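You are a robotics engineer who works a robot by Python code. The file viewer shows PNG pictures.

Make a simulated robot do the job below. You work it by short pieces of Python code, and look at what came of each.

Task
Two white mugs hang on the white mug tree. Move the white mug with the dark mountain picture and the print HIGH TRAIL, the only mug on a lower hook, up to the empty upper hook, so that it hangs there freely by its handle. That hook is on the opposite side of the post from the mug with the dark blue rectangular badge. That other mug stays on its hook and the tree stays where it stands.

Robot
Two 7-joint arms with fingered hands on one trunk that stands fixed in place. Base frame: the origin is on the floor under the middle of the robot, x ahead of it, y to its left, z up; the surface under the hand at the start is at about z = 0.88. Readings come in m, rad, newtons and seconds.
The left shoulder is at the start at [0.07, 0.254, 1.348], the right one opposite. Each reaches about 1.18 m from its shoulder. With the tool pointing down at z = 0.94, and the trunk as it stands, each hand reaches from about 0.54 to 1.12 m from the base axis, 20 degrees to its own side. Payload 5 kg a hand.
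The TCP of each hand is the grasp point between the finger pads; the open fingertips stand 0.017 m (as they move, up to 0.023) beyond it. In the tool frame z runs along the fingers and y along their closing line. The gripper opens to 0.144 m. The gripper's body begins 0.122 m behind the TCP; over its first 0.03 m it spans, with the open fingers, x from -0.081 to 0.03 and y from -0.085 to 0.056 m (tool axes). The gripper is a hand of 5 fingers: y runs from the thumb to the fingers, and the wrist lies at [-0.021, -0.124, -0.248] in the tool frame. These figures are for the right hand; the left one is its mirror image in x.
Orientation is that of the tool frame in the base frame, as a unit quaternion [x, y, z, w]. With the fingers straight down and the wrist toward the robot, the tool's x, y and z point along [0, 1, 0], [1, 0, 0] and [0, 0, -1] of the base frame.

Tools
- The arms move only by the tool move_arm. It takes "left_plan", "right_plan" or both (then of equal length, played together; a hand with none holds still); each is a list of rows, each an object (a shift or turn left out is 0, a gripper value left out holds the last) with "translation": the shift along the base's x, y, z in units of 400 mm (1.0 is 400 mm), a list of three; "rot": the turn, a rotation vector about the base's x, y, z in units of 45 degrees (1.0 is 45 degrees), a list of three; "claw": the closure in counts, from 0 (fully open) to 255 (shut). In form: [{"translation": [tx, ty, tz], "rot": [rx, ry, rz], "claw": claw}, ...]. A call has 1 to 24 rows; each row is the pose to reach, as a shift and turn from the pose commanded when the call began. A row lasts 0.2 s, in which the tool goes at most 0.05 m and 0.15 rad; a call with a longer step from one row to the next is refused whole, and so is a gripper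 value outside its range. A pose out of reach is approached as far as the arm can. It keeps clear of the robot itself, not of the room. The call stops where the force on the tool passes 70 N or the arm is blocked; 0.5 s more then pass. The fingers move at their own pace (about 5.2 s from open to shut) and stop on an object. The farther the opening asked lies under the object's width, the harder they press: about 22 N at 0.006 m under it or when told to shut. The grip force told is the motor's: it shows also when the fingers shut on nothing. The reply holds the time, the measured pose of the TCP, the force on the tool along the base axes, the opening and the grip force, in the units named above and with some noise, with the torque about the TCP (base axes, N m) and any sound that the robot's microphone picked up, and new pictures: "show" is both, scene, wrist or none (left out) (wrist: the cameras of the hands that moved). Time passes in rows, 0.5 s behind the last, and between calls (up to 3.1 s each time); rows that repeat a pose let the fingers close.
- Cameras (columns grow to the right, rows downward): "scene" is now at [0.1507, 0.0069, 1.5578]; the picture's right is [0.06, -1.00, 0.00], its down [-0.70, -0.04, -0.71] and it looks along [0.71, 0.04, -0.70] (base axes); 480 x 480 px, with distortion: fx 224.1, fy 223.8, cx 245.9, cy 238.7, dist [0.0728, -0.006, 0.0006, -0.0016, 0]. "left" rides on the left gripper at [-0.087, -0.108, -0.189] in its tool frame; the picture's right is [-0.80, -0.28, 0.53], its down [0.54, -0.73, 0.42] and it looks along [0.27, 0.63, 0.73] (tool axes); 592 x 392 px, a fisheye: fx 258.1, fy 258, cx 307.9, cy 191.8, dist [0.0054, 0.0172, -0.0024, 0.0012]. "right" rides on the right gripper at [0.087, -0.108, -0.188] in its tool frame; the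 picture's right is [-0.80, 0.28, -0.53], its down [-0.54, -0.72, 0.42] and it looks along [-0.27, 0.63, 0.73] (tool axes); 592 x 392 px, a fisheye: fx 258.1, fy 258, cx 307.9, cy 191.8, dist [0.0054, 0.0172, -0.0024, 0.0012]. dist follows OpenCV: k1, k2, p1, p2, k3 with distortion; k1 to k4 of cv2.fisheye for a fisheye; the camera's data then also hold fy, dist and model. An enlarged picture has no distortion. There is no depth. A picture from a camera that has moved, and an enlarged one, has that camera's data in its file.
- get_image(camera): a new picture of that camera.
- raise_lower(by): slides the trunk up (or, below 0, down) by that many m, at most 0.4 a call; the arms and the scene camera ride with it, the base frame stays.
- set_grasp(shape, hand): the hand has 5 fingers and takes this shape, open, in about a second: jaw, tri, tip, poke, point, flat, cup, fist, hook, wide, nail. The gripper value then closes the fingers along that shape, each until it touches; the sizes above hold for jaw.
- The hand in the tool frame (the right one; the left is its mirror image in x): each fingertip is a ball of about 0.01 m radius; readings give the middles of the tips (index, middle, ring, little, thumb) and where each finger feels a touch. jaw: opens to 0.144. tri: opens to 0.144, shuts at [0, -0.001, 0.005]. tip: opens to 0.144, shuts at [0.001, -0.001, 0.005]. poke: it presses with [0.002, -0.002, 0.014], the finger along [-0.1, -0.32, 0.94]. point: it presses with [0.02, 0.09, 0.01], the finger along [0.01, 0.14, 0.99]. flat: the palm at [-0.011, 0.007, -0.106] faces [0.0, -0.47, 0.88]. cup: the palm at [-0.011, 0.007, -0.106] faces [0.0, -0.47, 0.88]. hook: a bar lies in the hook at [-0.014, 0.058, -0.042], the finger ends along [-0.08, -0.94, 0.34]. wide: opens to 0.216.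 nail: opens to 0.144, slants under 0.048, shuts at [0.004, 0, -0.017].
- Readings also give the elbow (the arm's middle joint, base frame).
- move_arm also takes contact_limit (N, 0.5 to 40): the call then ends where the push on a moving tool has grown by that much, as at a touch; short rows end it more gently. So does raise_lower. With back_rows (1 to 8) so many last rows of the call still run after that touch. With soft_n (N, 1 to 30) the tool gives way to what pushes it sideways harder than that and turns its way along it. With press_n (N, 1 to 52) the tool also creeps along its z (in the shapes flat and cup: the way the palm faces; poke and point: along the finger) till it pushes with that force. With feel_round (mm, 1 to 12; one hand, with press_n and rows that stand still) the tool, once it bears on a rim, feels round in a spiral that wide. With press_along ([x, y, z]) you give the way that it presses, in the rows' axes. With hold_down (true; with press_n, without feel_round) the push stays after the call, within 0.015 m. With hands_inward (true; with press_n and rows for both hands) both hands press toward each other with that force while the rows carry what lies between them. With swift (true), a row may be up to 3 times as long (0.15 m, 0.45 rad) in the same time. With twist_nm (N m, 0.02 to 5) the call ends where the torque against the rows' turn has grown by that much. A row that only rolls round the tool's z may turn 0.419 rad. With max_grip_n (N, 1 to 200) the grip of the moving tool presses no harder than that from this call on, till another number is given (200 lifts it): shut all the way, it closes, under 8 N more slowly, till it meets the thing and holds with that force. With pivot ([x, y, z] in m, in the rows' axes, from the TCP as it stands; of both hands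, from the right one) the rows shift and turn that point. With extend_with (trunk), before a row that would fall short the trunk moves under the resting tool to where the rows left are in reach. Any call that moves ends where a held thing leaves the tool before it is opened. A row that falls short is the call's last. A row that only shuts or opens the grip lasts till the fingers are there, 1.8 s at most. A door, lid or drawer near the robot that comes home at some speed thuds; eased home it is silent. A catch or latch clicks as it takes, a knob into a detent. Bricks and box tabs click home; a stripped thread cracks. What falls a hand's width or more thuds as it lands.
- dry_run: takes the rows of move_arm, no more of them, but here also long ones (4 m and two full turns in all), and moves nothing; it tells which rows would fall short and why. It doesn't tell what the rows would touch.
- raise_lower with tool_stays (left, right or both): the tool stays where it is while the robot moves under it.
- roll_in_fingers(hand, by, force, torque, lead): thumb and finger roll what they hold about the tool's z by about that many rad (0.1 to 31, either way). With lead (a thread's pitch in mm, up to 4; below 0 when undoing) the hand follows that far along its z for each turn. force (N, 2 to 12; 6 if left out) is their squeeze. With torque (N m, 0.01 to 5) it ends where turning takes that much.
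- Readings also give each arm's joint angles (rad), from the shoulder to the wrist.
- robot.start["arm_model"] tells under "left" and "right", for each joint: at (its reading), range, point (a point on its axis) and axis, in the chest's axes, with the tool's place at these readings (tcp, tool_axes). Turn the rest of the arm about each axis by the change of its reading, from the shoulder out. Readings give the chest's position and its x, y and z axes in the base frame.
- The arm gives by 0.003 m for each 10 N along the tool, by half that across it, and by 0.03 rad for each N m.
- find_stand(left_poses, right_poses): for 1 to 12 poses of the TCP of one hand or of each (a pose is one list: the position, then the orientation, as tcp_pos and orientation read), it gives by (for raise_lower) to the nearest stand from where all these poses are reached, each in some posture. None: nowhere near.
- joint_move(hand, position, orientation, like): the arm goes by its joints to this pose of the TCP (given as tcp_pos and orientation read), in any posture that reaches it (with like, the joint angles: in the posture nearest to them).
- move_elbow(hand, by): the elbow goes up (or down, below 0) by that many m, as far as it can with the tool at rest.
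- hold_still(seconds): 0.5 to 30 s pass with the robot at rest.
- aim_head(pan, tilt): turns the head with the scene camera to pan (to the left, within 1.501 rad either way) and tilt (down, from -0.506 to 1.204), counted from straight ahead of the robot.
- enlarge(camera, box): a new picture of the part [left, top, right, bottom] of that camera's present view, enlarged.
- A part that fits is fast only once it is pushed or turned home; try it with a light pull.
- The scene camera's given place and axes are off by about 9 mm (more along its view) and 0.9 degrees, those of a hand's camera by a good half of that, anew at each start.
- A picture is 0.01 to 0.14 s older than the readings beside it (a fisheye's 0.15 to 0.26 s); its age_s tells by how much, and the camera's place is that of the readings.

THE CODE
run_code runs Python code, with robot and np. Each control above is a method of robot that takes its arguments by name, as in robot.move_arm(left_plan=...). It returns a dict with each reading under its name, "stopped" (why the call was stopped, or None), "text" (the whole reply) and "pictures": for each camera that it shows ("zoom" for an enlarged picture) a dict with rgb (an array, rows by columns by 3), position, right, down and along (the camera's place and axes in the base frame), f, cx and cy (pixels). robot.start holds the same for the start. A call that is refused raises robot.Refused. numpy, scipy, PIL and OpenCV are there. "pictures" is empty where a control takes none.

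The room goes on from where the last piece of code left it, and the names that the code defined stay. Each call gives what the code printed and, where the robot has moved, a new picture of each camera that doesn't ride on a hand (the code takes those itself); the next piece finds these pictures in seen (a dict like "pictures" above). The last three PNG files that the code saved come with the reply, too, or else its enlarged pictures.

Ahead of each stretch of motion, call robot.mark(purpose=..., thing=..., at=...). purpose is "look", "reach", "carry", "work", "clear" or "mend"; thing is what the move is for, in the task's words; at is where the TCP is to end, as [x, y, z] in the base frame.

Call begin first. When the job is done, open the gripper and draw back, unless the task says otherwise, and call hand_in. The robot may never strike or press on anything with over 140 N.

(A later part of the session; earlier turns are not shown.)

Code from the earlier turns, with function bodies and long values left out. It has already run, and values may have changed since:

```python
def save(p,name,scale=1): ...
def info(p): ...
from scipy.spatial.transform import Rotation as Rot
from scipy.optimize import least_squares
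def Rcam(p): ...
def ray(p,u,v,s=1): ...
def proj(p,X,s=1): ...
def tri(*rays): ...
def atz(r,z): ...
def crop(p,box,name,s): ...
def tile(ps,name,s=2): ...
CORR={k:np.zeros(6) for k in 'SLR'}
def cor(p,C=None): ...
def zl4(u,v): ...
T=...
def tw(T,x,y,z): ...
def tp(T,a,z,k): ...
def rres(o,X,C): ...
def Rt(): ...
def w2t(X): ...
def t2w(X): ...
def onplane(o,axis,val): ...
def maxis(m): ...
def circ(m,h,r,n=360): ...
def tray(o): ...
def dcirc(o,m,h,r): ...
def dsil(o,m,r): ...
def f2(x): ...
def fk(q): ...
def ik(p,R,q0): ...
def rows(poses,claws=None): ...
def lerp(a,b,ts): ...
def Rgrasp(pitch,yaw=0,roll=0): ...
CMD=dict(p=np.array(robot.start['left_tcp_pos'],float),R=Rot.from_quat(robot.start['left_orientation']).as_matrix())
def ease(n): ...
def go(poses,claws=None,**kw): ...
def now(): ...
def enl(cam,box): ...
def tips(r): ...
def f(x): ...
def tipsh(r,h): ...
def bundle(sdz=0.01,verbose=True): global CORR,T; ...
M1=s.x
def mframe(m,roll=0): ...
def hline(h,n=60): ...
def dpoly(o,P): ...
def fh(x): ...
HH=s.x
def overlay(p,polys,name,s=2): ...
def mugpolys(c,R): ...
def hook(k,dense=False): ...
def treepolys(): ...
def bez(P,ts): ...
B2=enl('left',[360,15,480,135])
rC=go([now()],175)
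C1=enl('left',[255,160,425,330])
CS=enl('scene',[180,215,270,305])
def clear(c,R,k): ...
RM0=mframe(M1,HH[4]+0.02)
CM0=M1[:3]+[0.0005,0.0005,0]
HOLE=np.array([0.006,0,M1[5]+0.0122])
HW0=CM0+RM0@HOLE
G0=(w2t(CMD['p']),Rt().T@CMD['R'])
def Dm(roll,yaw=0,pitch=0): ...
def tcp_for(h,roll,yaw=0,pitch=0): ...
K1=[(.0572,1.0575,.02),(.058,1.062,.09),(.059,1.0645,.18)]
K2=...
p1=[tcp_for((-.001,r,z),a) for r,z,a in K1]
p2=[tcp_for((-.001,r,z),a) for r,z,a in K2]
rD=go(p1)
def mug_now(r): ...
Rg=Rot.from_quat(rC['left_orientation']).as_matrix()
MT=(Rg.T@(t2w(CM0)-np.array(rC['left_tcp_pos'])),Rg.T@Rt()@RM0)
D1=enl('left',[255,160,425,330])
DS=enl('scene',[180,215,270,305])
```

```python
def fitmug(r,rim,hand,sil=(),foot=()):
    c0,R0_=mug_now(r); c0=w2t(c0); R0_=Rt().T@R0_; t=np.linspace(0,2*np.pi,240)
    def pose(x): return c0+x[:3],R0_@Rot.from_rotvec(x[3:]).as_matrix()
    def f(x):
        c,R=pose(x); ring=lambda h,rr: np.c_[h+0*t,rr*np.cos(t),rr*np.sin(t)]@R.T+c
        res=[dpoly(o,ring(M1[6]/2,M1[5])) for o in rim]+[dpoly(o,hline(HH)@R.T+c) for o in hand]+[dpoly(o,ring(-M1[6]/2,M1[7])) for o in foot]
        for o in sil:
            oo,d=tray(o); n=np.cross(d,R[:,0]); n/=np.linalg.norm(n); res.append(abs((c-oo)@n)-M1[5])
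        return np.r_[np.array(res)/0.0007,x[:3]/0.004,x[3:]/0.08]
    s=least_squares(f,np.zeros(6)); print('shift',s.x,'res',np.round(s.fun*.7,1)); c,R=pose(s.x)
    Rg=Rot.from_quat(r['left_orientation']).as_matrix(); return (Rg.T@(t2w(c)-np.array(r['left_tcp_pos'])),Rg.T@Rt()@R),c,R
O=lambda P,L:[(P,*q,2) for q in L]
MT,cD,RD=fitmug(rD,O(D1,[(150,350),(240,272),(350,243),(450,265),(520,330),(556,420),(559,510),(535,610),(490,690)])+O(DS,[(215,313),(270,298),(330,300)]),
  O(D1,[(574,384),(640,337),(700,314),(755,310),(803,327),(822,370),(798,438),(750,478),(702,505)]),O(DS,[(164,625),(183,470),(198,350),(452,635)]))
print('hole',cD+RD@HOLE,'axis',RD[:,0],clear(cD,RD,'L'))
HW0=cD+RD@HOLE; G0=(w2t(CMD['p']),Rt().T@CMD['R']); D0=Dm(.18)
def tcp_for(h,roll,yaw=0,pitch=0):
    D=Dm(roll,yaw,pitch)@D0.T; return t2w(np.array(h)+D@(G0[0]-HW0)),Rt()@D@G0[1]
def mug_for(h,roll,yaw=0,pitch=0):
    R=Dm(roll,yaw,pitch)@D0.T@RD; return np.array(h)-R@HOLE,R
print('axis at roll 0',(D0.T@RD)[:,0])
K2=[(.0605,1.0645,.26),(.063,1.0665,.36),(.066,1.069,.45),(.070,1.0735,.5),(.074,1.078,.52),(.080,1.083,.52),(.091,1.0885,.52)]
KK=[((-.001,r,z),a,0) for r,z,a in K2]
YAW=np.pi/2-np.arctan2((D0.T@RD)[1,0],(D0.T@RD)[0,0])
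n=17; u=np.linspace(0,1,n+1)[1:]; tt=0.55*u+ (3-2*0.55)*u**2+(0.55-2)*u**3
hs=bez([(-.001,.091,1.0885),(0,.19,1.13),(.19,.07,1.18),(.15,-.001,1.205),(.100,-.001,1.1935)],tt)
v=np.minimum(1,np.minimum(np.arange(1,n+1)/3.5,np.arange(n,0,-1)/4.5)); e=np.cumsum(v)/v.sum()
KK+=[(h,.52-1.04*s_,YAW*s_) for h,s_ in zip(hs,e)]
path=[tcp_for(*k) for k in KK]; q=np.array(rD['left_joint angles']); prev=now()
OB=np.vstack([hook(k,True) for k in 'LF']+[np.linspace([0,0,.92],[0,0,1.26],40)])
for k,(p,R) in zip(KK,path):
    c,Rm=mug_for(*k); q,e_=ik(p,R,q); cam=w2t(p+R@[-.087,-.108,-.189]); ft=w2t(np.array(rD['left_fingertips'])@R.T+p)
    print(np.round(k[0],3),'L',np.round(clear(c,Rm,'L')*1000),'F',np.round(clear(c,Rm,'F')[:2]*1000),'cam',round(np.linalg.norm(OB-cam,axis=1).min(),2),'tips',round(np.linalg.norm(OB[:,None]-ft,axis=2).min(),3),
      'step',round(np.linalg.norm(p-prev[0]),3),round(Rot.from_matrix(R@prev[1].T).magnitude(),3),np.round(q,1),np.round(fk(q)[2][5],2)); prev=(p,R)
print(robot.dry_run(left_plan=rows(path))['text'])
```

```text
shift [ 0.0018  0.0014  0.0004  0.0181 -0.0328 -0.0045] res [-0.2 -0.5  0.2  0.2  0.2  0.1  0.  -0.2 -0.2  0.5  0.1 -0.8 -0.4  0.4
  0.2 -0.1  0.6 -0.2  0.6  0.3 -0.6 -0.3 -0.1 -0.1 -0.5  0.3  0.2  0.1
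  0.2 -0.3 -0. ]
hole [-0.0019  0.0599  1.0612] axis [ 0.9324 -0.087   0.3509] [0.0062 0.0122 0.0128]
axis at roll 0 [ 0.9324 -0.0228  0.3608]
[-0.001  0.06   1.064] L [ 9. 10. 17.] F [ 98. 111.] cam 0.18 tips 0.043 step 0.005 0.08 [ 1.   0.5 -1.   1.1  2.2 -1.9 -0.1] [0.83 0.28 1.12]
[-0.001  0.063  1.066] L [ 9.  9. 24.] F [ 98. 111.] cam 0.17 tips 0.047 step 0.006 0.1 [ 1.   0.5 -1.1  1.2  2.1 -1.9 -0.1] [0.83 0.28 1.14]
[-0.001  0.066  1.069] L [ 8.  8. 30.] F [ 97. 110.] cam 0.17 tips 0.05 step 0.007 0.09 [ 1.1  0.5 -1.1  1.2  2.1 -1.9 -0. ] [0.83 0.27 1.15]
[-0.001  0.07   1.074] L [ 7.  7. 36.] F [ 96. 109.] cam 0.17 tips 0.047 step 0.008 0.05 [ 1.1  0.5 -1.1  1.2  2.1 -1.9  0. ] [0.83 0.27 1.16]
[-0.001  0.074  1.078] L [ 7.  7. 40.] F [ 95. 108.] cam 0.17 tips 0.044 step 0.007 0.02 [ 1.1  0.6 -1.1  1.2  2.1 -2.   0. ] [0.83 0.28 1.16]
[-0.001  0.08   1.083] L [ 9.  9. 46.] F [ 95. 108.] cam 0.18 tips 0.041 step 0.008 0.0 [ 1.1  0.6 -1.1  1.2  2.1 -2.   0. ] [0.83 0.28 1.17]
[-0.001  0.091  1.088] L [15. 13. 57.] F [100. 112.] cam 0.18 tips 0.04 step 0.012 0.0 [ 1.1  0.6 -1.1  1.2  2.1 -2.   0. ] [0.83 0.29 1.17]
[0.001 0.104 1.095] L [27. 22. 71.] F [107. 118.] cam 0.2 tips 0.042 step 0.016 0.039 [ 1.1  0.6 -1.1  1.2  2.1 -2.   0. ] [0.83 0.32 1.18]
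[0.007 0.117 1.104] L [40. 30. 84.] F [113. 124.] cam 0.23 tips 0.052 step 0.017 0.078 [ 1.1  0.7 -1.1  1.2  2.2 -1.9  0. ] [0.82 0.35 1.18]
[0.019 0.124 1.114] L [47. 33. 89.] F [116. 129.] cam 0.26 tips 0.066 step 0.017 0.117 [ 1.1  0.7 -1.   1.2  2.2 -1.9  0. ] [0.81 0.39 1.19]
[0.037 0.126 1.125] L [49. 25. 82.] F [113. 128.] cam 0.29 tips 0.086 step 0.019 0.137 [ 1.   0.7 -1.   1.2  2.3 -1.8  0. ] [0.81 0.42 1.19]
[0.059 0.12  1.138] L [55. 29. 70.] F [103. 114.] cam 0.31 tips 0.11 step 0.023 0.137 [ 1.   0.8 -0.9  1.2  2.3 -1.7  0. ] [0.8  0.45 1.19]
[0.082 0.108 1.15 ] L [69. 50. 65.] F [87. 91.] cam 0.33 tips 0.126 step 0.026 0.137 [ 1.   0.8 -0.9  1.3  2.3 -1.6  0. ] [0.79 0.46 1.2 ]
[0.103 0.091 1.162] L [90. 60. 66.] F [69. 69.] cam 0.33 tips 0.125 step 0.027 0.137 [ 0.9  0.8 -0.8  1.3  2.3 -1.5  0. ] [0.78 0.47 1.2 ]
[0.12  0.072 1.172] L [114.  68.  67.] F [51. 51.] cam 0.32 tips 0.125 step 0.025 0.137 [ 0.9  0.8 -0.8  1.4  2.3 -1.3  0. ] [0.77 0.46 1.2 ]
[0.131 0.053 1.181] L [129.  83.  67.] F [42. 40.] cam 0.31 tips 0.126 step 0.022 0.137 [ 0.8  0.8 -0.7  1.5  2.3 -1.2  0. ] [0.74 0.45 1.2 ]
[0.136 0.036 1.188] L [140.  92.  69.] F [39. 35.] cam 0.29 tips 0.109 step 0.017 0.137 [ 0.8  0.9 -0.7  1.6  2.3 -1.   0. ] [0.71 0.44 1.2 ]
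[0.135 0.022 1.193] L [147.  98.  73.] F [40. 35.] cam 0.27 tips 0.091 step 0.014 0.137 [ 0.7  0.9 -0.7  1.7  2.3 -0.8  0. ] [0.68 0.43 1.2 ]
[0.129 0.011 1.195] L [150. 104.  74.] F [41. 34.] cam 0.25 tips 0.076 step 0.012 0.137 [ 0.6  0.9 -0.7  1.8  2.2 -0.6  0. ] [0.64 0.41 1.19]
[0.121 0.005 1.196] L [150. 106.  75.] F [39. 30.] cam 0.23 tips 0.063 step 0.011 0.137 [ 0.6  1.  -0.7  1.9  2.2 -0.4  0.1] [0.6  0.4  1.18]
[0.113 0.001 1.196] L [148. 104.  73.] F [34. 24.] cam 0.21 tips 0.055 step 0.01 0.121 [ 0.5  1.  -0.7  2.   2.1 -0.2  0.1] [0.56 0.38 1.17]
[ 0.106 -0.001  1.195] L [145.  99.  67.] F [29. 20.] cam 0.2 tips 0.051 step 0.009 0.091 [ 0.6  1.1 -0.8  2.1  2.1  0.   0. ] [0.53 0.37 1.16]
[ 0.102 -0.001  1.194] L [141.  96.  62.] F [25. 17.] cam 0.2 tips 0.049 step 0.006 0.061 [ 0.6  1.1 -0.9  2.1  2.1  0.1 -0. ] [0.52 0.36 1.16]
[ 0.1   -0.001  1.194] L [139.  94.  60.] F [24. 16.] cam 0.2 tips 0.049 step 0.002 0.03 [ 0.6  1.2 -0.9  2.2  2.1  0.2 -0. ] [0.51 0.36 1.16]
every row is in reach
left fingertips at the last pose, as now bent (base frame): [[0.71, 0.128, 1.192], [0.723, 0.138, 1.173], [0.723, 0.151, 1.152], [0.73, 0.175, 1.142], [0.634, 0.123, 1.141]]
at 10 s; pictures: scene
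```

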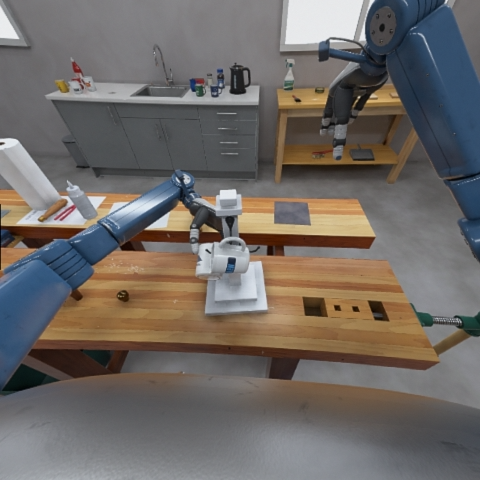

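```python
rE=go(path[:7],contact_limit=4)
E1=enl('left',[255,160,425,330]); overlay(E1,mugpolys(*mug_now(rE))+treepolys(),'o1.png')
c,R=mug_now(rE); print('hole',w2t(c+R@HOLE),clear(w2t(c),Rt().T@R,'L'))
n=18; u=np.linspace(0,1,n+1)[1:]; tt=0.4*u+ (3-2*0.4)*u**2+(0.4-2)*u**3
hs=bez([(-.001,.091,1.0885),(0,.19,1.13),(.19,.07,1.18),(.15,-.001,1.205),(.102,-.001,1.1925)],tt)
v=np.minimum(1,np.minimum(np.arange(1,n+1)/5.,np.arange(n,0,-1)/4.5)); e=np.cumsum(v)/v.sum()
KK=[(h,.52-0.97*s_,YAW*s_,0.12*s_) for h,s_ in zip(hs,e)]
path2=[tcp_for(*k) for k in KK]; q=np.array(rE['left_joint angles']); prev=now()
for k,(p,R) in zip(KK,path2):
    c,Rm=mug_for(*k); q,e_=ik(p,R,q)
    print(np.round(k[0],3),'L',np.round(clear(c,Rm,'L')*1000),'F',np.round(clear(c,Rm,'F')[:2]*1000),'step',round(np.linalg.norm(p-prev[0]),3),round(Rot.from_matrix(R@prev[1].T).magnitude(),3),np.round(q,1)); prev=(p,R)
print(robot.dry_run(left_plan=rows(path2))['text'])
```

```text
time: 12.4
left_tcp_pos: [0.5954, 0.1906, 1.0632]
left_orientation: [0.779, 0.188, -0.571, -0.178]
left_wrist_force: [-0.3, -0.4, -2.6]
left_wrist_torque: [-0.04, -0.13, 0.0]
left_finger_gap: 0.0671
left_grip_force: 22.0
left_shape: jaw
left_fingertips: [[-0.0078, 0.0432, 0.0058], [0.016, 0.0455, 0.0058], [0.0387, 0.0373, -0.0001], [0.0593, 0.0406, -0.0171], [0.0003, -0.0477, 0.0047]]
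left_touch: [[-0.0065, 0.0356, 0.006], [0.0148, 0.0386, 0.0044], [0.0353, 0.0303, 0.0], -, [-0.0011, -0.0396, 0.0034]]
left_joint angles: [1.173, 0.63, -1.248, 1.258, 2.215, -1.895, 0.019]
left_elbow: [0.4416, 0.5023, 1.2041]
left joints allow a turn about the tool's z of: [0.698, -2.269]
trunk travel left (down, up): [-0.445, 0.495]
chest position: [0.0094, 0.0006, 1.3463]
chest axes: [[1.0, 0.0, -0.0068], [0.0, 1.0, -0.0004], [0.0068, 0.0004, 1.0]]
head pan, tilt: [0.058, 0.77]
stopped None err [-0.0017 -0.0009  0.002 ] [-0.0048 -0.0071  0.0004]
hole [-0.0017  0.0903  1.0908] [0.0171 0.0114 0.0567]
[0.    0.101 1.093] L [24. 20. 68.] F [105. 117.] step 0.012 0.026 [ 1.2  0.6 -1.2  1.2  2.2 -1.9 -0. ]
[0.004 0.113 1.1  ] L [36. 28. 80.] F [111. 122.] step 0.014 0.051 [ 1.2  0.7 -1.2  1.2  2.2 -1.9 -0. ]
[0.013 0.121 1.109] L [45. 34. 89.] F [115. 127.] step 0.016 0.077 [ 1.2  0.7 -1.2  1.2  2.3 -1.9 -0. ]
[0.027 0.126 1.119] L [49. 33. 90.] F [115. 130.] step 0.017 0.103 [ 1.1  0.7 -1.2  1.2  2.3 -1.8 -0. ]
[0.046 0.124 1.131] L [52. 25. 80.] F [110. 125.] step 0.02 0.129 [ 1.1  0.8 -1.1  1.2  2.3 -1.7 -0. ]
[0.068 0.116 1.142] L [60. 38. 70.] F [ 98. 109.] step 0.024 0.13 [ 1.1  0.8 -1.1  1.2  2.4 -1.6 -0. ]
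[0.09  0.103 1.154] L [76. 57. 67.] F [82. 86.] step 0.026 0.13 [ 1.1  0.8 -1.   1.3  2.4 -1.5 -0. ]
[0.109 0.086 1.165] L [97. 65. 69.] F [64. 66.] step 0.025 0.13 [ 1.1  0.8 -1.   1.3  2.4 -1.4  0. ]
[0.124 0.067 1.175] L [119.  73.  69.] F [49. 51.] step 0.023 0.131 [ 1.   0.9 -1.   1.4  2.4 -1.2  0. ]
[0.133 0.049 1.183] L [131.  87.  69.] F [41. 42.] step 0.019 0.131 [ 1.   0.9 -0.9  1.5  2.4 -1.1  0. ]
[0.137 0.033 1.189] L [140.  94.  70.] F [40. 37.] step 0.016 0.132 [ 0.9  1.  -0.9  1.6  2.4 -0.9  0. ]
[0.135 0.02  1.193] L [146.  97.  73.] F [41. 37.] step 0.013 0.132 [ 0.9  1.  -0.9  1.7  2.3 -0.7  0.1]
[0.129 0.01  1.195] L [148. 101.  74.] F [41. 34.] step 0.012 0.133 [ 0.8  1.1 -0.9  1.9  2.2 -0.5  0.1]
[0.122 0.004 1.195] L [148. 103.  73.] F [40. 30.] step 0.011 0.133 [ 0.9  1.1 -1.   2.   2.1 -0.2  0.2]
[0.114 0.001 1.195] L [146. 101.  71.] F [35. 24.] step 0.011 0.119 [ 0.6  1.1 -0.8  2.1  1.4 -0.2  0.8]
[ 0.108 -0.001  1.194] L [143.  97.  65.] F [30. 20.] step 0.009 0.089 [ 0.4  1.  -0.5  2.2  1.  -0.3  1.1]
[ 0.103 -0.001  1.193] L [141.  93.  60.] F [27. 17.] step 0.006 0.06 [ 0.3  0.9 -0.4  2.2  0.9 -0.4  1.1]
[ 0.102 -0.001  1.192] L [140.  92.  58.] F [25. 16.] step 0.002 0.03 [ 0.2  0.9 -0.4  2.2  0.8 -0.4  1.1]
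every row is in reach
left fingertips at the last pose, as now bent (base frame): [[0.709, 0.131, 1.191], [0.72, 0.143, 1.173], [0.718, 0.158, 1.153], [0.722, 0.184, 1.144], [0.63, 0.126, 1.146]]
at 12 s; pictures: scene, o1.png
```

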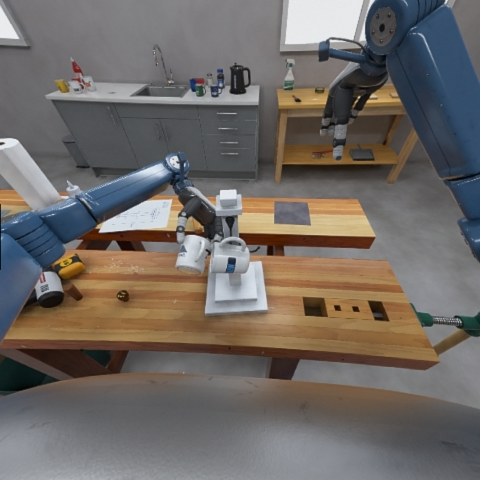

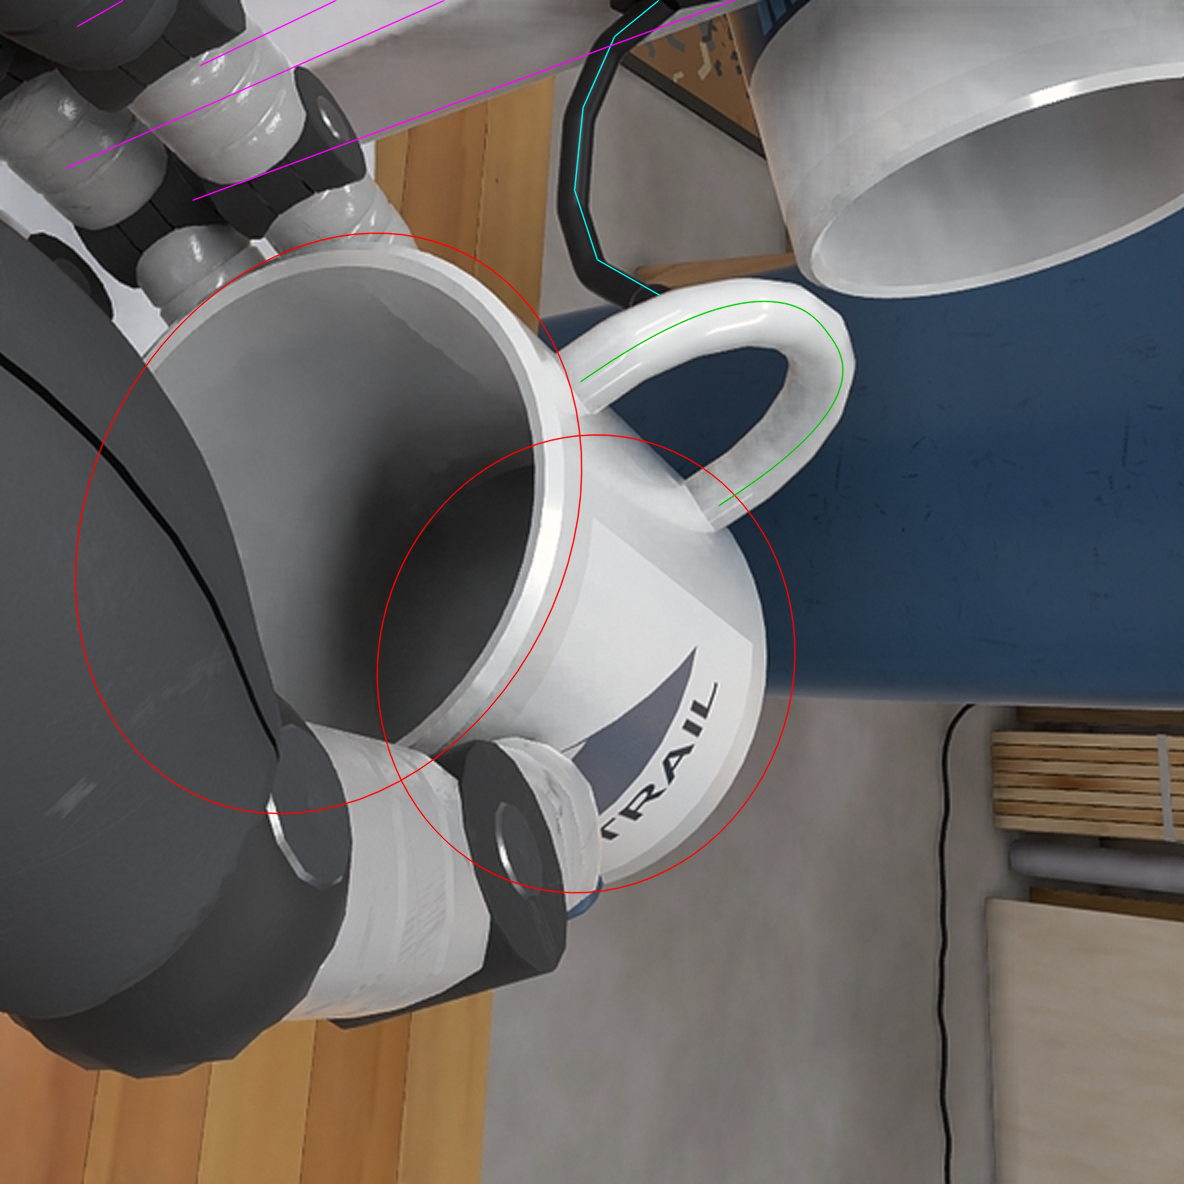

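```python
rF=go(path2)
LF2=robot.get_image(camera='left')['pictures']['left']; LF2['cam']='L'; save(LF2,'lf2.png',2)
F1=enl('left',[290,170,460,340]); overlay(F1,mugpolys(*mug_now(rF))+treepolys(),'o1.png')
FS=enl('scene',[180,170,270,260]); overlay(FS,mugpolys(*mug_now(rF))+treepolys(),'o3.png')
c,R=mug_now(rF); print('hole',w2t(c+R@HOLE),clear(w2t(c),Rt().T@R,'F'))
```

```text
time: 18.0
left_tcp_pos: [0.6726, 0.1364, 1.1673]
left_orientation: [0.637, 0.544, -0.198, 0.51]
left_wrist_force: [0.2, 0.7, -1.8]
left_wrist_torque: [0.09, 0.06, 0.03]
left_finger_gap: 0.0672
left_grip_force: 22.2
left_shape: jaw
left_fingertips: [[-0.0083, 0.0423, 0.0069], [0.0162, 0.045, 0.0056], [0.0389, 0.0359, 0.0002], [0.0593, 0.0406, -0.0171], [0.0005, -0.0488, 0.0036]]
left_touch: [[-0.0065, 0.035, 0.0062], [0.0149, 0.038, 0.0053], [0.0349, 0.0289, 0.0], -, [0.0008, -0.0408, 0.0042]]
left_joint angles: [1.571, 1.243, -1.957, 2.255, 2.353, 0.442, -0.03]
left_elbow: [0.2541, 0.6866, 1.3343]
left joints allow a turn about the tool's z of: [5.585, -0.524]
trunk travel left (down, up): [-0.445, 0.495]
chest position: [0.008, 0.0006, 1.3472]
chest axes: [[1.0, 0.0, -0.0058], [0.0, 1.0, -0.0009], [0.0058, 0.0009, 1.0]]
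head pan, tilt: [0.058, 0.77]
stopped None err [-0.0007 -0.0002  0.    ] [0.0035 0.0001 0.001 ]
hole [0.101  0.     1.1928] [0.0248 0.0153 0.0571]
at 18 s; pictures: scene, lf2.png, o1.png, o3.png
```

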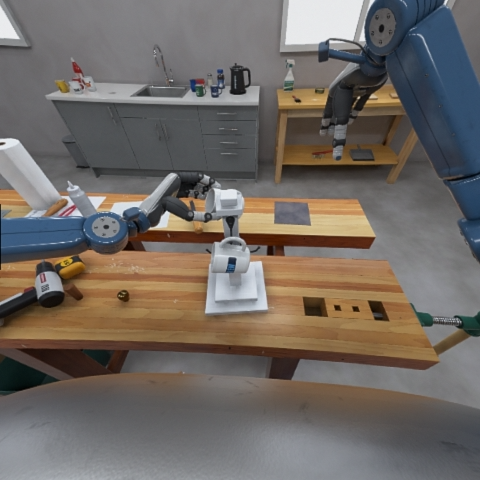

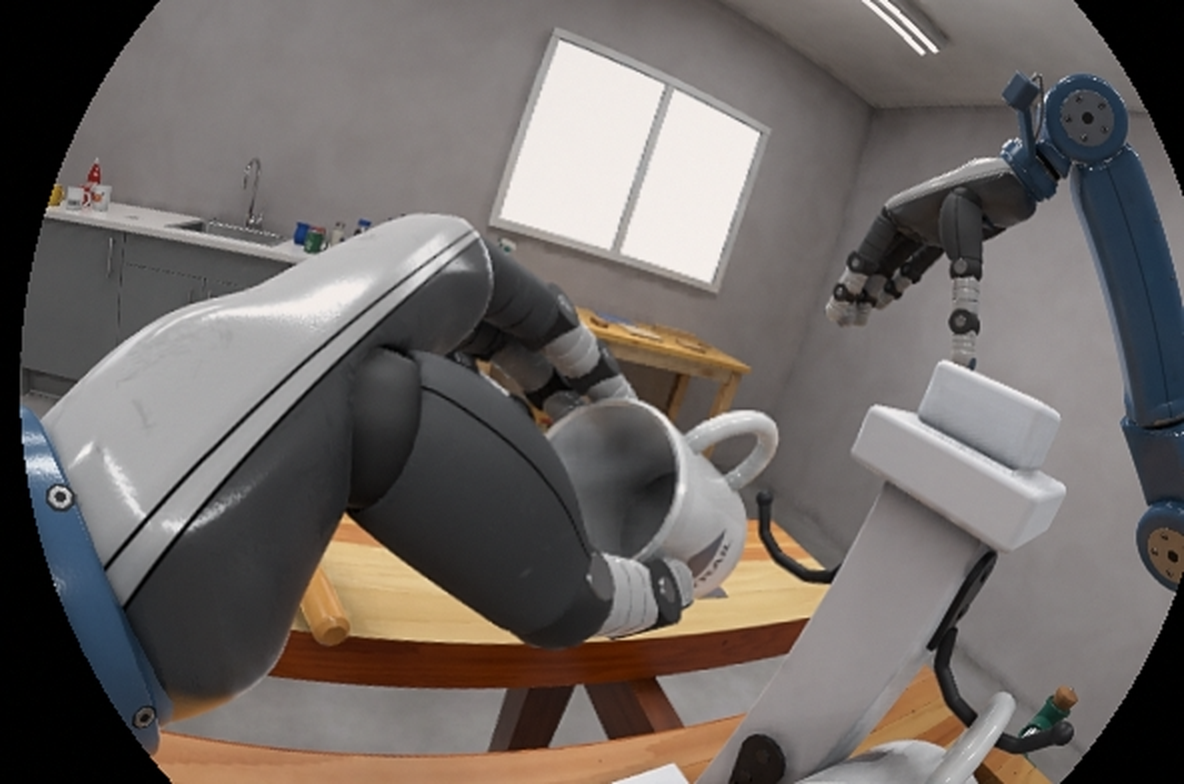

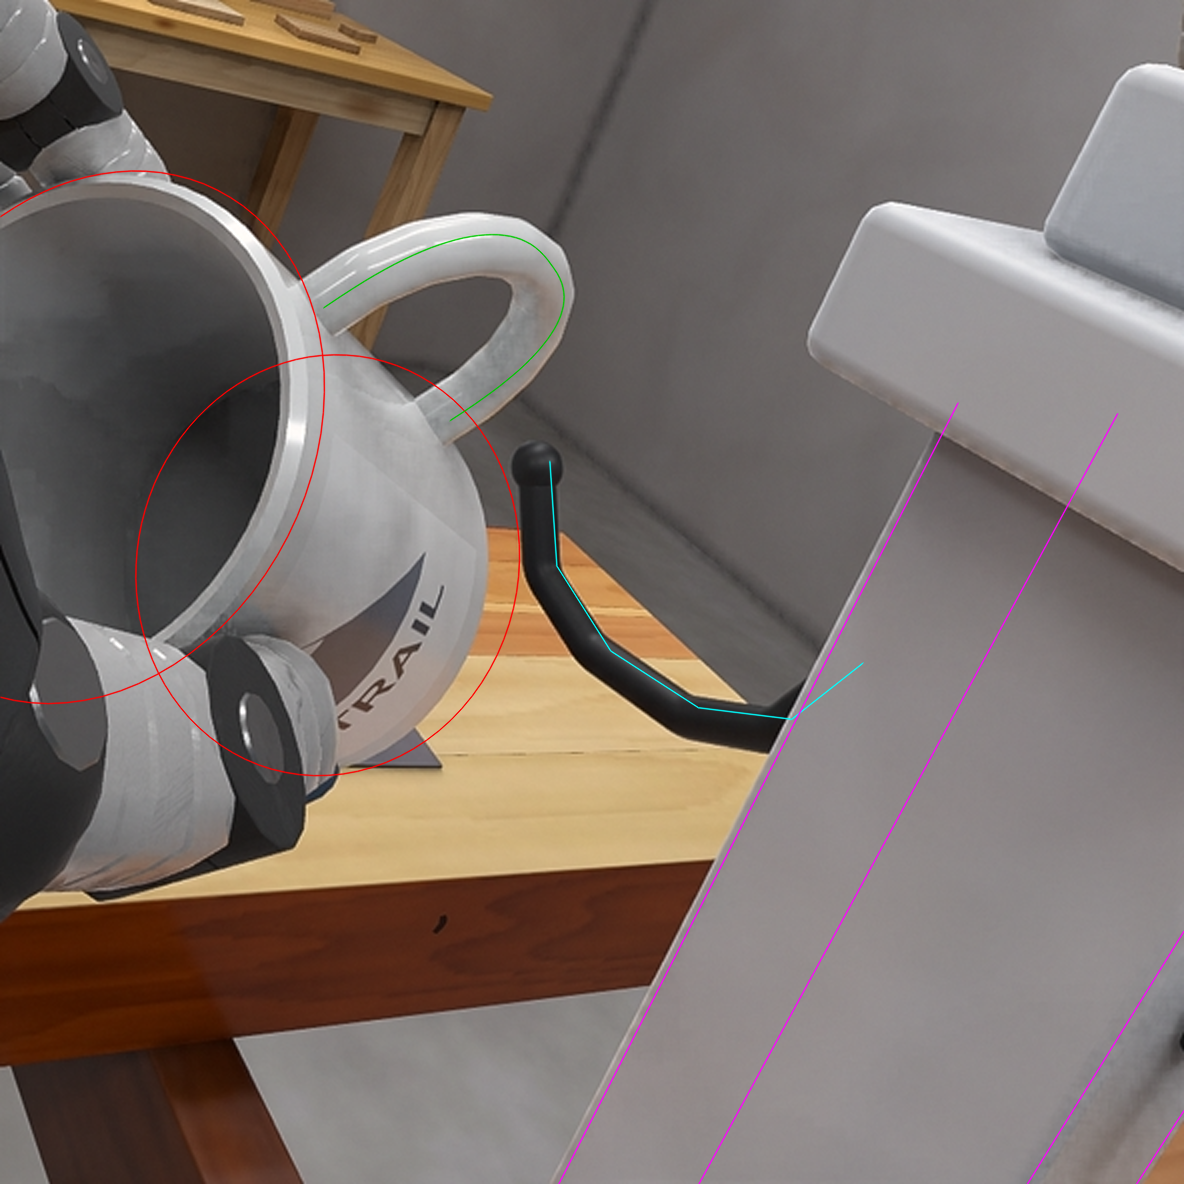

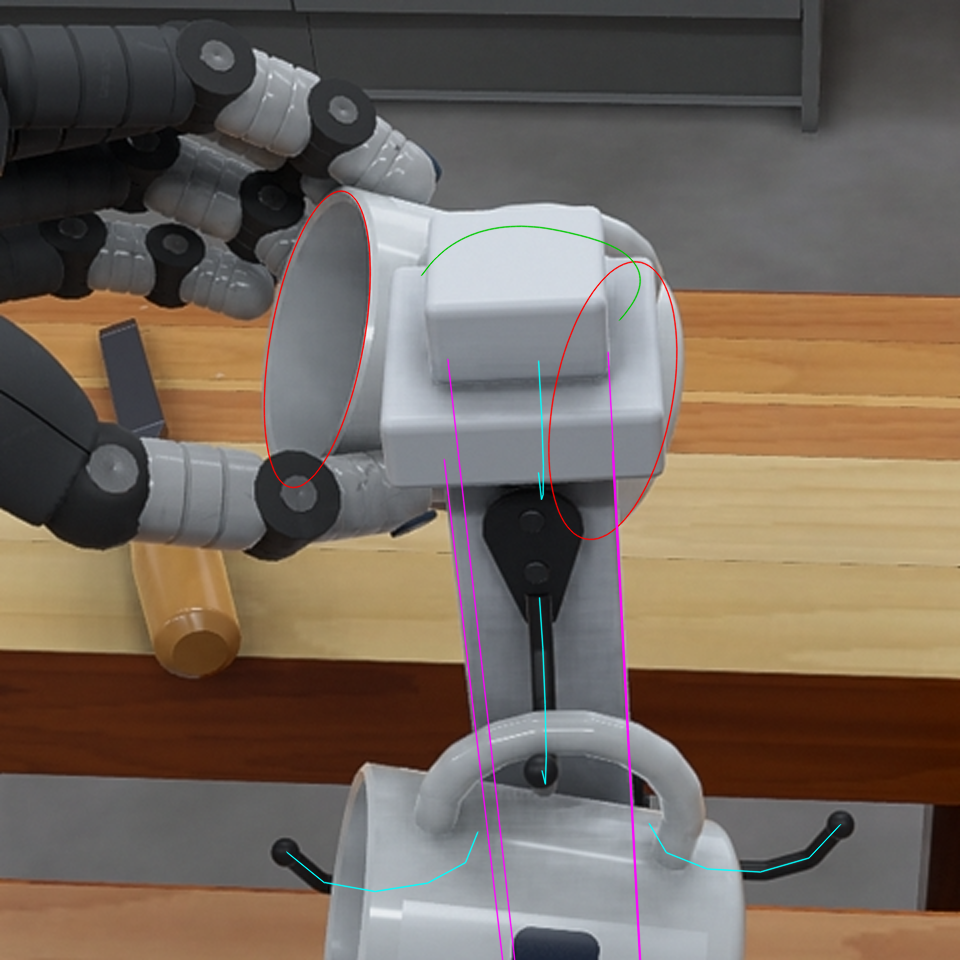

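```python
# tie this hand picture to the tree (hook bends, post edge), then refit the mug in it
F2=enl('left',[440,270,560,390]); save(F2,'f2.png',1)
def localize(P,pts):
    q=cor(P); R=Rcam(q)
    def mk(x):
        z=dict(q); z['position']=np.array(q['position'])+x[3:]; z['right'],z['down'],z['along']=(Rot.from_rotvec(x[:3]).as_matrix()@R).T; z['cam']='0'; return z
    def f(x): return np.r_[np.concatenate([(proj(mk(x),X,2)[0]-uv)/2 for X,uv in pts]),x[:3]/.004,x[3:]/.001]
    s=least_squares(f,np.zeros(6)); print('loc',s.x,np.round(s.fun,1)); return mk(s.x)
CORR['0']=np.zeros(6)
hf=t2w(hook('F')); F1c=localize(F1,[(hf[0],(537,466)),(hf[1],(543,570)),(hf[2],(597,655)),(hf[3],(686,716))])
MT,cF,RF_=fitmug(rF,O(F1c,[(20,208),(110,177),(200,197),(270,255),(303,340),(305,440),(280,530),(235,605)])+O(FS,[(345,187),(373,240),(371,330),(350,420),(264,390),(280,285)]),
  O(F1c,[(318,308),(380,268),(435,247),(485,244),(528,262),(543,300),(520,360),(478,396),(430,422)]))
print('hole',cF+RF_@HOLE,'axis',RF_[:,0],'handle dir',RF_[:,2],clear(cF,RF_,'F'))
HWF=cF+RF_@HOLE; GF=(w2t(CMD['p']),Rt().T@CMD['R'])
def Rm_for(roll,pitch): return Rot.from_euler('y',-roll).as_matrix()@mframe([0,0,0,np.pi/2,pitch])
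def tcpF(h,roll,pitch):
    D=Rm_for(roll,pitch)@RF_.T; return t2w(np.array(h)+D@(GF[0]-HWF)),Rt()@D@GF[1]
s=least_squares(lambda x:Rot.from_matrix(Rm_for(*x)@RF_.T).as_rotvec(),[.4,.45]); print('now roll,pitch',s.x,s.fun)
dz=T['h2']-T['h1']
K3=[(.096,1.0895,.41,.47),(.089,1.0865,.45,.46),(.083,1.0835,.48,.45),(.078,1.0808,.48,.44),(.074,1.078,.48,.43),(.070,1.0738,.48,.42),(.066,1.0692,.45,.41),(.0625,1.066,.37,.40),(.060,1.0645,.27,.38),(.058,1.062,.17,.36),(.057,1.059,.10,.35),(.0566,1.056,.07,.345),(.0564,1.0543,.06,.34),(.0562,1.053,.06,.34)]
path3=[]; q=np.array(rF['left_joint angles']); prev=now()
for r,z,a,b in K3:
    h=np.array([r,-.0015,z+dz]); R=Rm_for(a,b); p,Rg=tcpF(h,a,b); path3.append((p,Rg)); q,e_=ik(p,Rg,q); ft=w2t(np.array(rF['left_fingertips'])@Rg.T+p)
    print(np.round(h,4),np.round(clear(h-R@HOLE,R,'F')*1000,1),'thumb',np.round(ft[4],3),'step',round(np.linalg.norm(p-prev[0]),3),round(Rot.from_matrix(Rg@prev[1].T).magnitude(),3),np.round(q,2)); prev=(p,Rg)
print(robot.dry_run(left_plan=rows(path3+[(prev[0]-prev[1][:,2]*d,prev[1]) for d in (.04,.08,.12)]))['text'])
```

```text
loc [-0.0031 -0.0007 -0.0024  0.0001 -0.001   0.0006] [ 0.2  0.   0.5  0.5  0.3  0.7 -0.7 -1.2 -0.8 -0.2 -0.6  0.1 -1.   0.6]
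shift [ 0.0016 -0.0003 -0.0011  0.0035 -0.0153  0.0083] res [ 1.  -0.   0.4  0.1  0.4  0.3 -0.  -0.3 -1.  -0.  -0.  -0.4 -0.2 -0.5
 -0.   0.4  0.2 -0.2  0.4 -0.2  0.6  0.4 -0.6  0.3 -0.  -0.2  0.  -0.1
  0.1]
hole [ 0.1029 -0.001   1.1915] axis [-0.218   0.8696  0.443 ] handle dir [-0.3006 -0.4917  0.8173] [0.0252 0.0168 0.0583]
now roll,pitch [0.3779 0.5146] [ 0.0166 -0.     -0.0419]
[ 0.096  -0.0015  1.1917] [20.7 12.9 54.6] thumb [0.065 0.042 1.142] step 0.004 0.071 [ 1.48  1.23 -1.88  2.19  2.09  0.39  0.2 ]
[ 0.089  -0.0015  1.1887] [14.5 10.7 49.3] thumb [0.061 0.042 1.138] step 0.007 0.041 [ 1.45  1.24 -1.88  2.2   2.    0.42  0.24]
[ 0.083  -0.0015  1.1857] [10.1  8.4 44.5] thumb [0.056 0.042 1.134] step 0.006 0.032 [ 1.43  1.24 -1.87  2.2   1.93  0.45  0.27]
[ 0.078  -0.0015  1.183 ] [ 7.9  6.3 39.7] thumb [0.051 0.041 1.131] step 0.006 0.01 [ 1.41  1.24 -1.87  2.2   1.9   0.46  0.29]
[ 0.074  -0.0015  1.1802] [ 6.9  5.4 36. ] thumb [0.048 0.041 1.127] step 0.005 0.01 [ 1.4   1.24 -1.88  2.2   1.87  0.47  0.31]
[ 0.07   -0.0015  1.176 ] [ 6.5  6.  32.2] thumb [0.044 0.041 1.123] step 0.006 0.01 [ 1.39  1.24 -1.88  2.2   1.84  0.49  0.34]
[ 0.066  -0.0015  1.1714] [ 7.6  7.5 27.4] thumb [0.038 0.04  1.119] step 0.007 0.032 [ 1.38  1.24 -1.88  2.2   1.84  0.48  0.36]
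[ 0.0625 -0.0015  1.1682] [ 8.7  9.1 20.6] thumb [0.031 0.04  1.117] step 0.007 0.081 [ 1.39  1.25 -1.89  2.22  1.91  0.45  0.36]
[ 0.06   -0.0015  1.1667] [ 8.8  9.6 13.7] thumb [0.024 0.039 1.118] step 0.006 0.102 [ 1.41  1.26 -1.9   2.23  1.99  0.4   0.39]
[ 0.058  -0.0015  1.1642] [ 7.3 10.7  7.3] thumb [0.017 0.038 1.119] step 0.006 0.102 [ 1.42  1.26 -1.91  2.24  2.07  0.36  0.4 ]
[ 0.057  -0.0015  1.1612] [ 4.5 13.   3.2] thumb [0.013 0.038 1.119] step 0.005 0.071 [ 1.44  1.26 -1.92  2.24  2.13  0.33  0.4 ]
[ 0.0566 -0.0015  1.1582] [ 1.8 15.6  1.2] thumb [0.012 0.038 1.117] step 0.004 0.03 [ 1.45  1.26 -1.93  2.24  2.16  0.32  0.41]
[ 0.0564 -0.0015  1.1565] [ 0.2 17.2  0.5] thumb [0.011 0.038 1.115] step 0.002 0.011 [ 1.44  1.26 -1.92  2.24  2.15  0.32  0.42]
[ 0.0562 -0.0015  1.1552] [-1.  18.4  0.3] thumb [0.011 0.038 1.114] step 0.001 0.0 [ 1.43  1.26 -1.92  2.24  2.15  0.32  0.43]
every row is in reach
left fingertips at the last pose, as now bent (base frame): [[0.647, 0.233, 1.169], [0.652, 0.242, 1.147], [0.645, 0.252, 1.125], [0.649, 0.275, 1.111], [0.558, 0.229, 1.149]]
at 18 s; pictures: scene, f2.png
```

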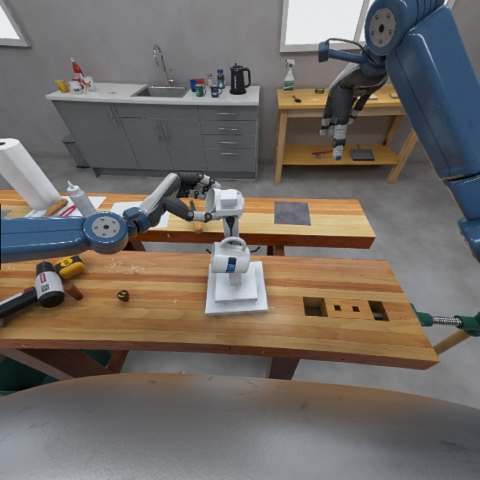

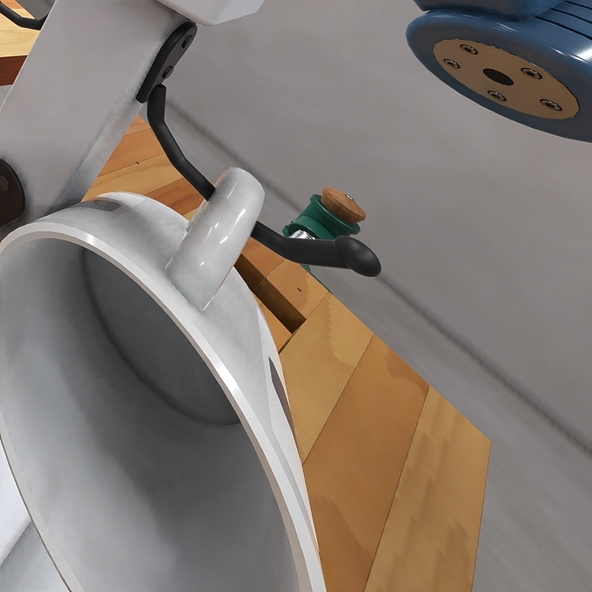

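```python
robot.mark(purpose='carry',thing='white mug with the print HIGH TRAIL',at=path3[-1][0].tolist())
rG=go(path3,contact_limit=4)
G1=enl('left',[290,170,460,340]); overlay(G1,mugpolys(*mug_now(rG))+treepolys(),'o1.png')
GS=enl('scene',[180,170,270,260]); overlay(GS,mugpolys(*mug_now(rG))+treepolys(),'o3.png')
c,R=mug_now(rG); print('hole',w2t(c+R@HOLE),clear(w2t(c),Rt().T@R,'F'))
LG=robot.get_image(camera='left')['pictures']['left']; LG['cam']='L'; save(LG,'lg.png',2)
```

```text
time: 21.6
left_tcp_pos: [0.6199, 0.1224, 1.1239]
left_orientation: [0.57, 0.564, -0.358, 0.478]
left_wrist_force: [-0.8, 0.8, -2.0]
left_wrist_torque: [0.12, 0.01, 0.02]
left_finger_gap: 0.067
left_grip_force: 22.3
left_shape: jaw
left_fingertips: [[-0.0083, 0.0423, 0.0069], [0.0169, 0.0453, 0.0047], [0.0389, 0.0359, 0.0002], [0.0593, 0.0406, -0.0171], [0.0005, -0.0488, 0.0036]]
left_touch: [[-0.006, 0.0346, 0.0059], [0.0163, 0.0363, 0.0054], [0.0347, 0.0291, 0.0], -, [0.0004, -0.0405, 0.0037]]
left_joint angles: [1.405, 1.274, -1.885, 2.271, 2.225, 0.323, 0.328]
left_elbow: [0.2331, 0.6936, 1.3089]
left joints allow a turn about the tool's z of: [5.934, -0.524]
trunk travel left (down, up): [-0.445, 0.495]
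chest position: [0.0078, 0.0005, 1.3472]
chest axes: [[1.0, 0.0, -0.0056], [0.0, 1.0, -0.0009], [0.0056, 0.0009, 1.0]]
head pan, tilt: [0.058, 0.77]
stopped None err [-0.0023 -0.0027  0.0018] [ 0.0051 -0.0055  0.0046]
hole [ 0.0543 -0.0039  1.1567] [0.0014 0.016  0.    ]
at 22 s; pictures: scene, o1.png, o3.png, lg.png
```

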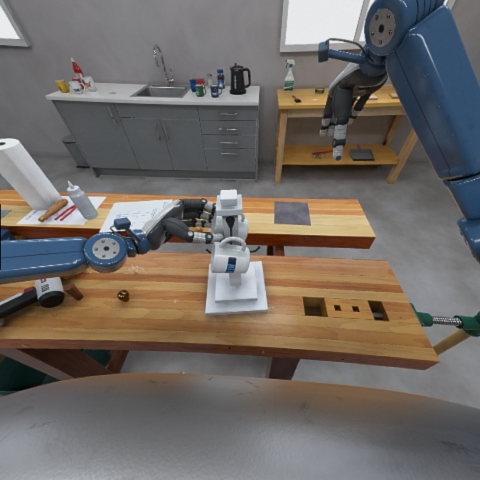

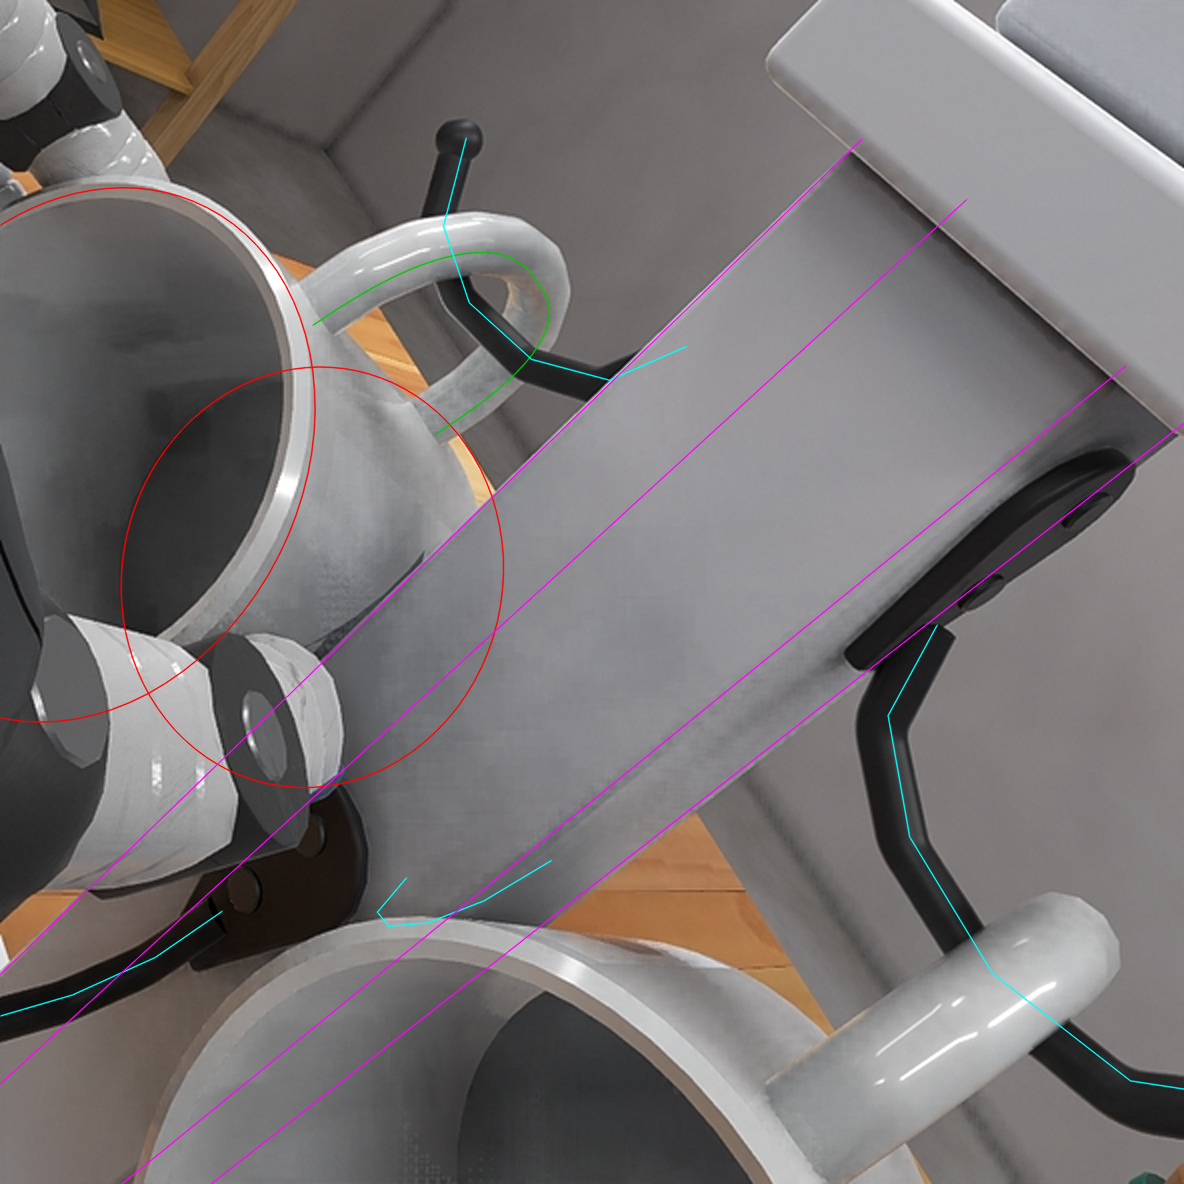

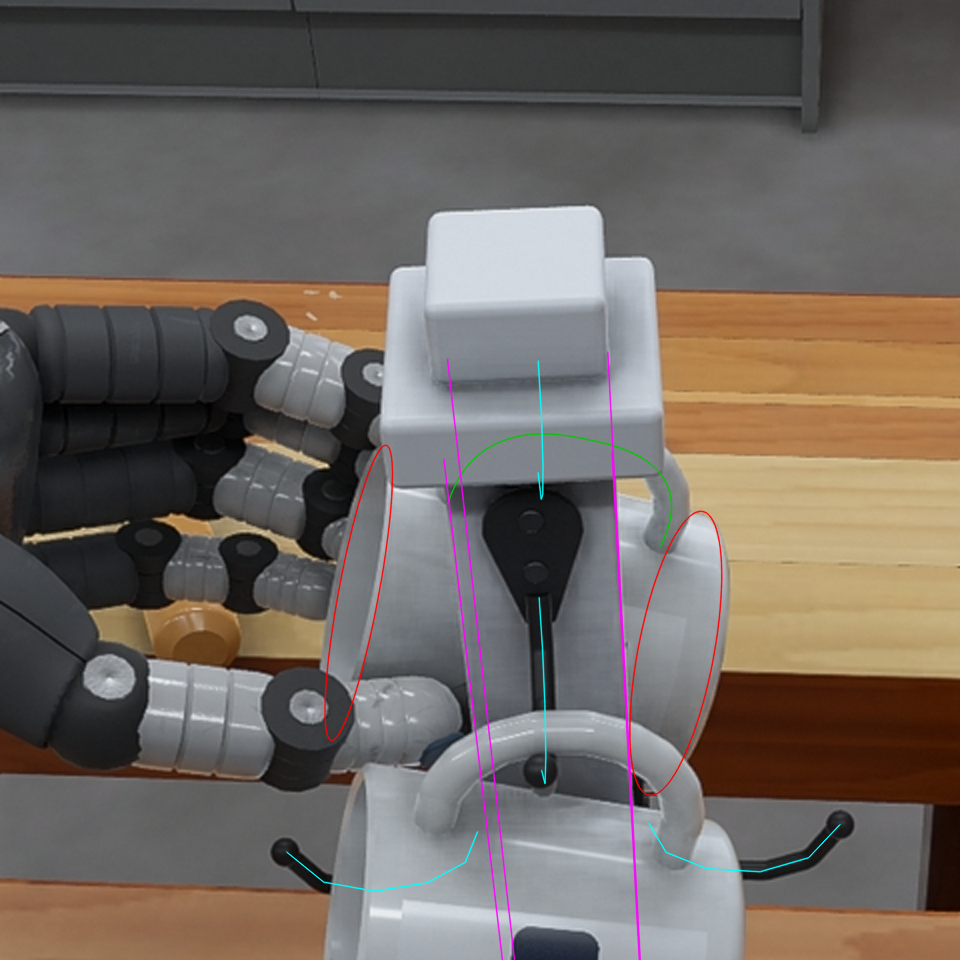

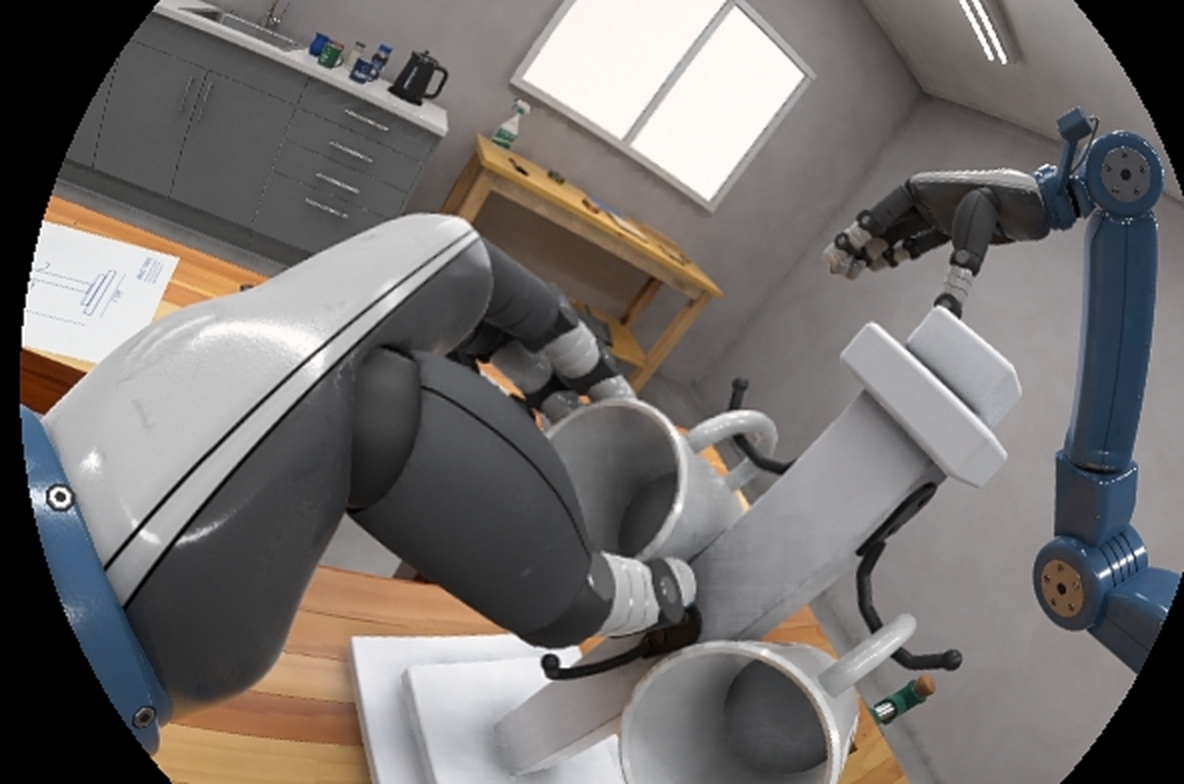

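```python
tgt=(CMD['p']+Rt()@np.array([0.0005,0.002,-0.0035]),CMD['R'])
robot.mark(purpose='carry',thing='white mug with the print HIGH TRAIL',at=tgt[0].tolist())
rH=go(lerp(now(),tgt,[.55,1]),contact_limit=3)
H3=enl('left',[335,175,415,255]); save(H3,'h3.png',2)
```

```text
time: 22.7
left_tcp_pos: [0.6203, 0.1254, 1.1226]
left_orientation: [0.57, 0.563, -0.359, 0.479]
left_wrist_force: [-1.7, -0.1, -0.9]
left_wrist_torque: [0.05, -0.02, 0.0]
left_finger_gap: 0.0668
left_grip_force: 22.5
left_shape: jaw
left_fingertips: [[-0.0083, 0.0423, 0.0069], [0.0169, 0.0453, 0.0047], [0.0389, 0.0359, 0.0002], [0.0593, 0.0406, -0.0171], [0.0005, -0.0488, 0.0036]]
left_touch: [[-0.0055, 0.0351, 0.0062], [0.0159, 0.0375, 0.0047], [0.0344, 0.0286, -0.0003], -, [0.0001, -0.0411, 0.0037]]
left_joint angles: [1.424, 1.272, -1.908, 2.267, 2.199, 0.326, 0.356]
left_elbow: [0.2373, 0.6932, 1.3126]
left joints allow a turn about the tool's z of: [5.934, -0.524]
trunk travel left (down, up): [-0.444, 0.496]
chest position: [0.0078, 0.0021, 1.3465]
chest axes: [[1.0, 0.0, -0.0054], [0.0, 1.0, -0.0009], [0.0054, 0.0009, 1.0]]
head pan, tilt: [0.058, 0.77]
stopped in row 2 (left hand): the force on the tool changed by as much as was asked; the commanded pose now lies on the row's line, as far along as the tool got
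stopped stopped in row 2 (left hand): the force on the tool changed by as much as was asked; the commanded pose now lies on the row's line, as far along as the tool got err [-0.0022 -0.0017  0.004 ] [ 0.0021 -0.0064  0.0032]
at 23 s; pictures: scene, h3.png
```

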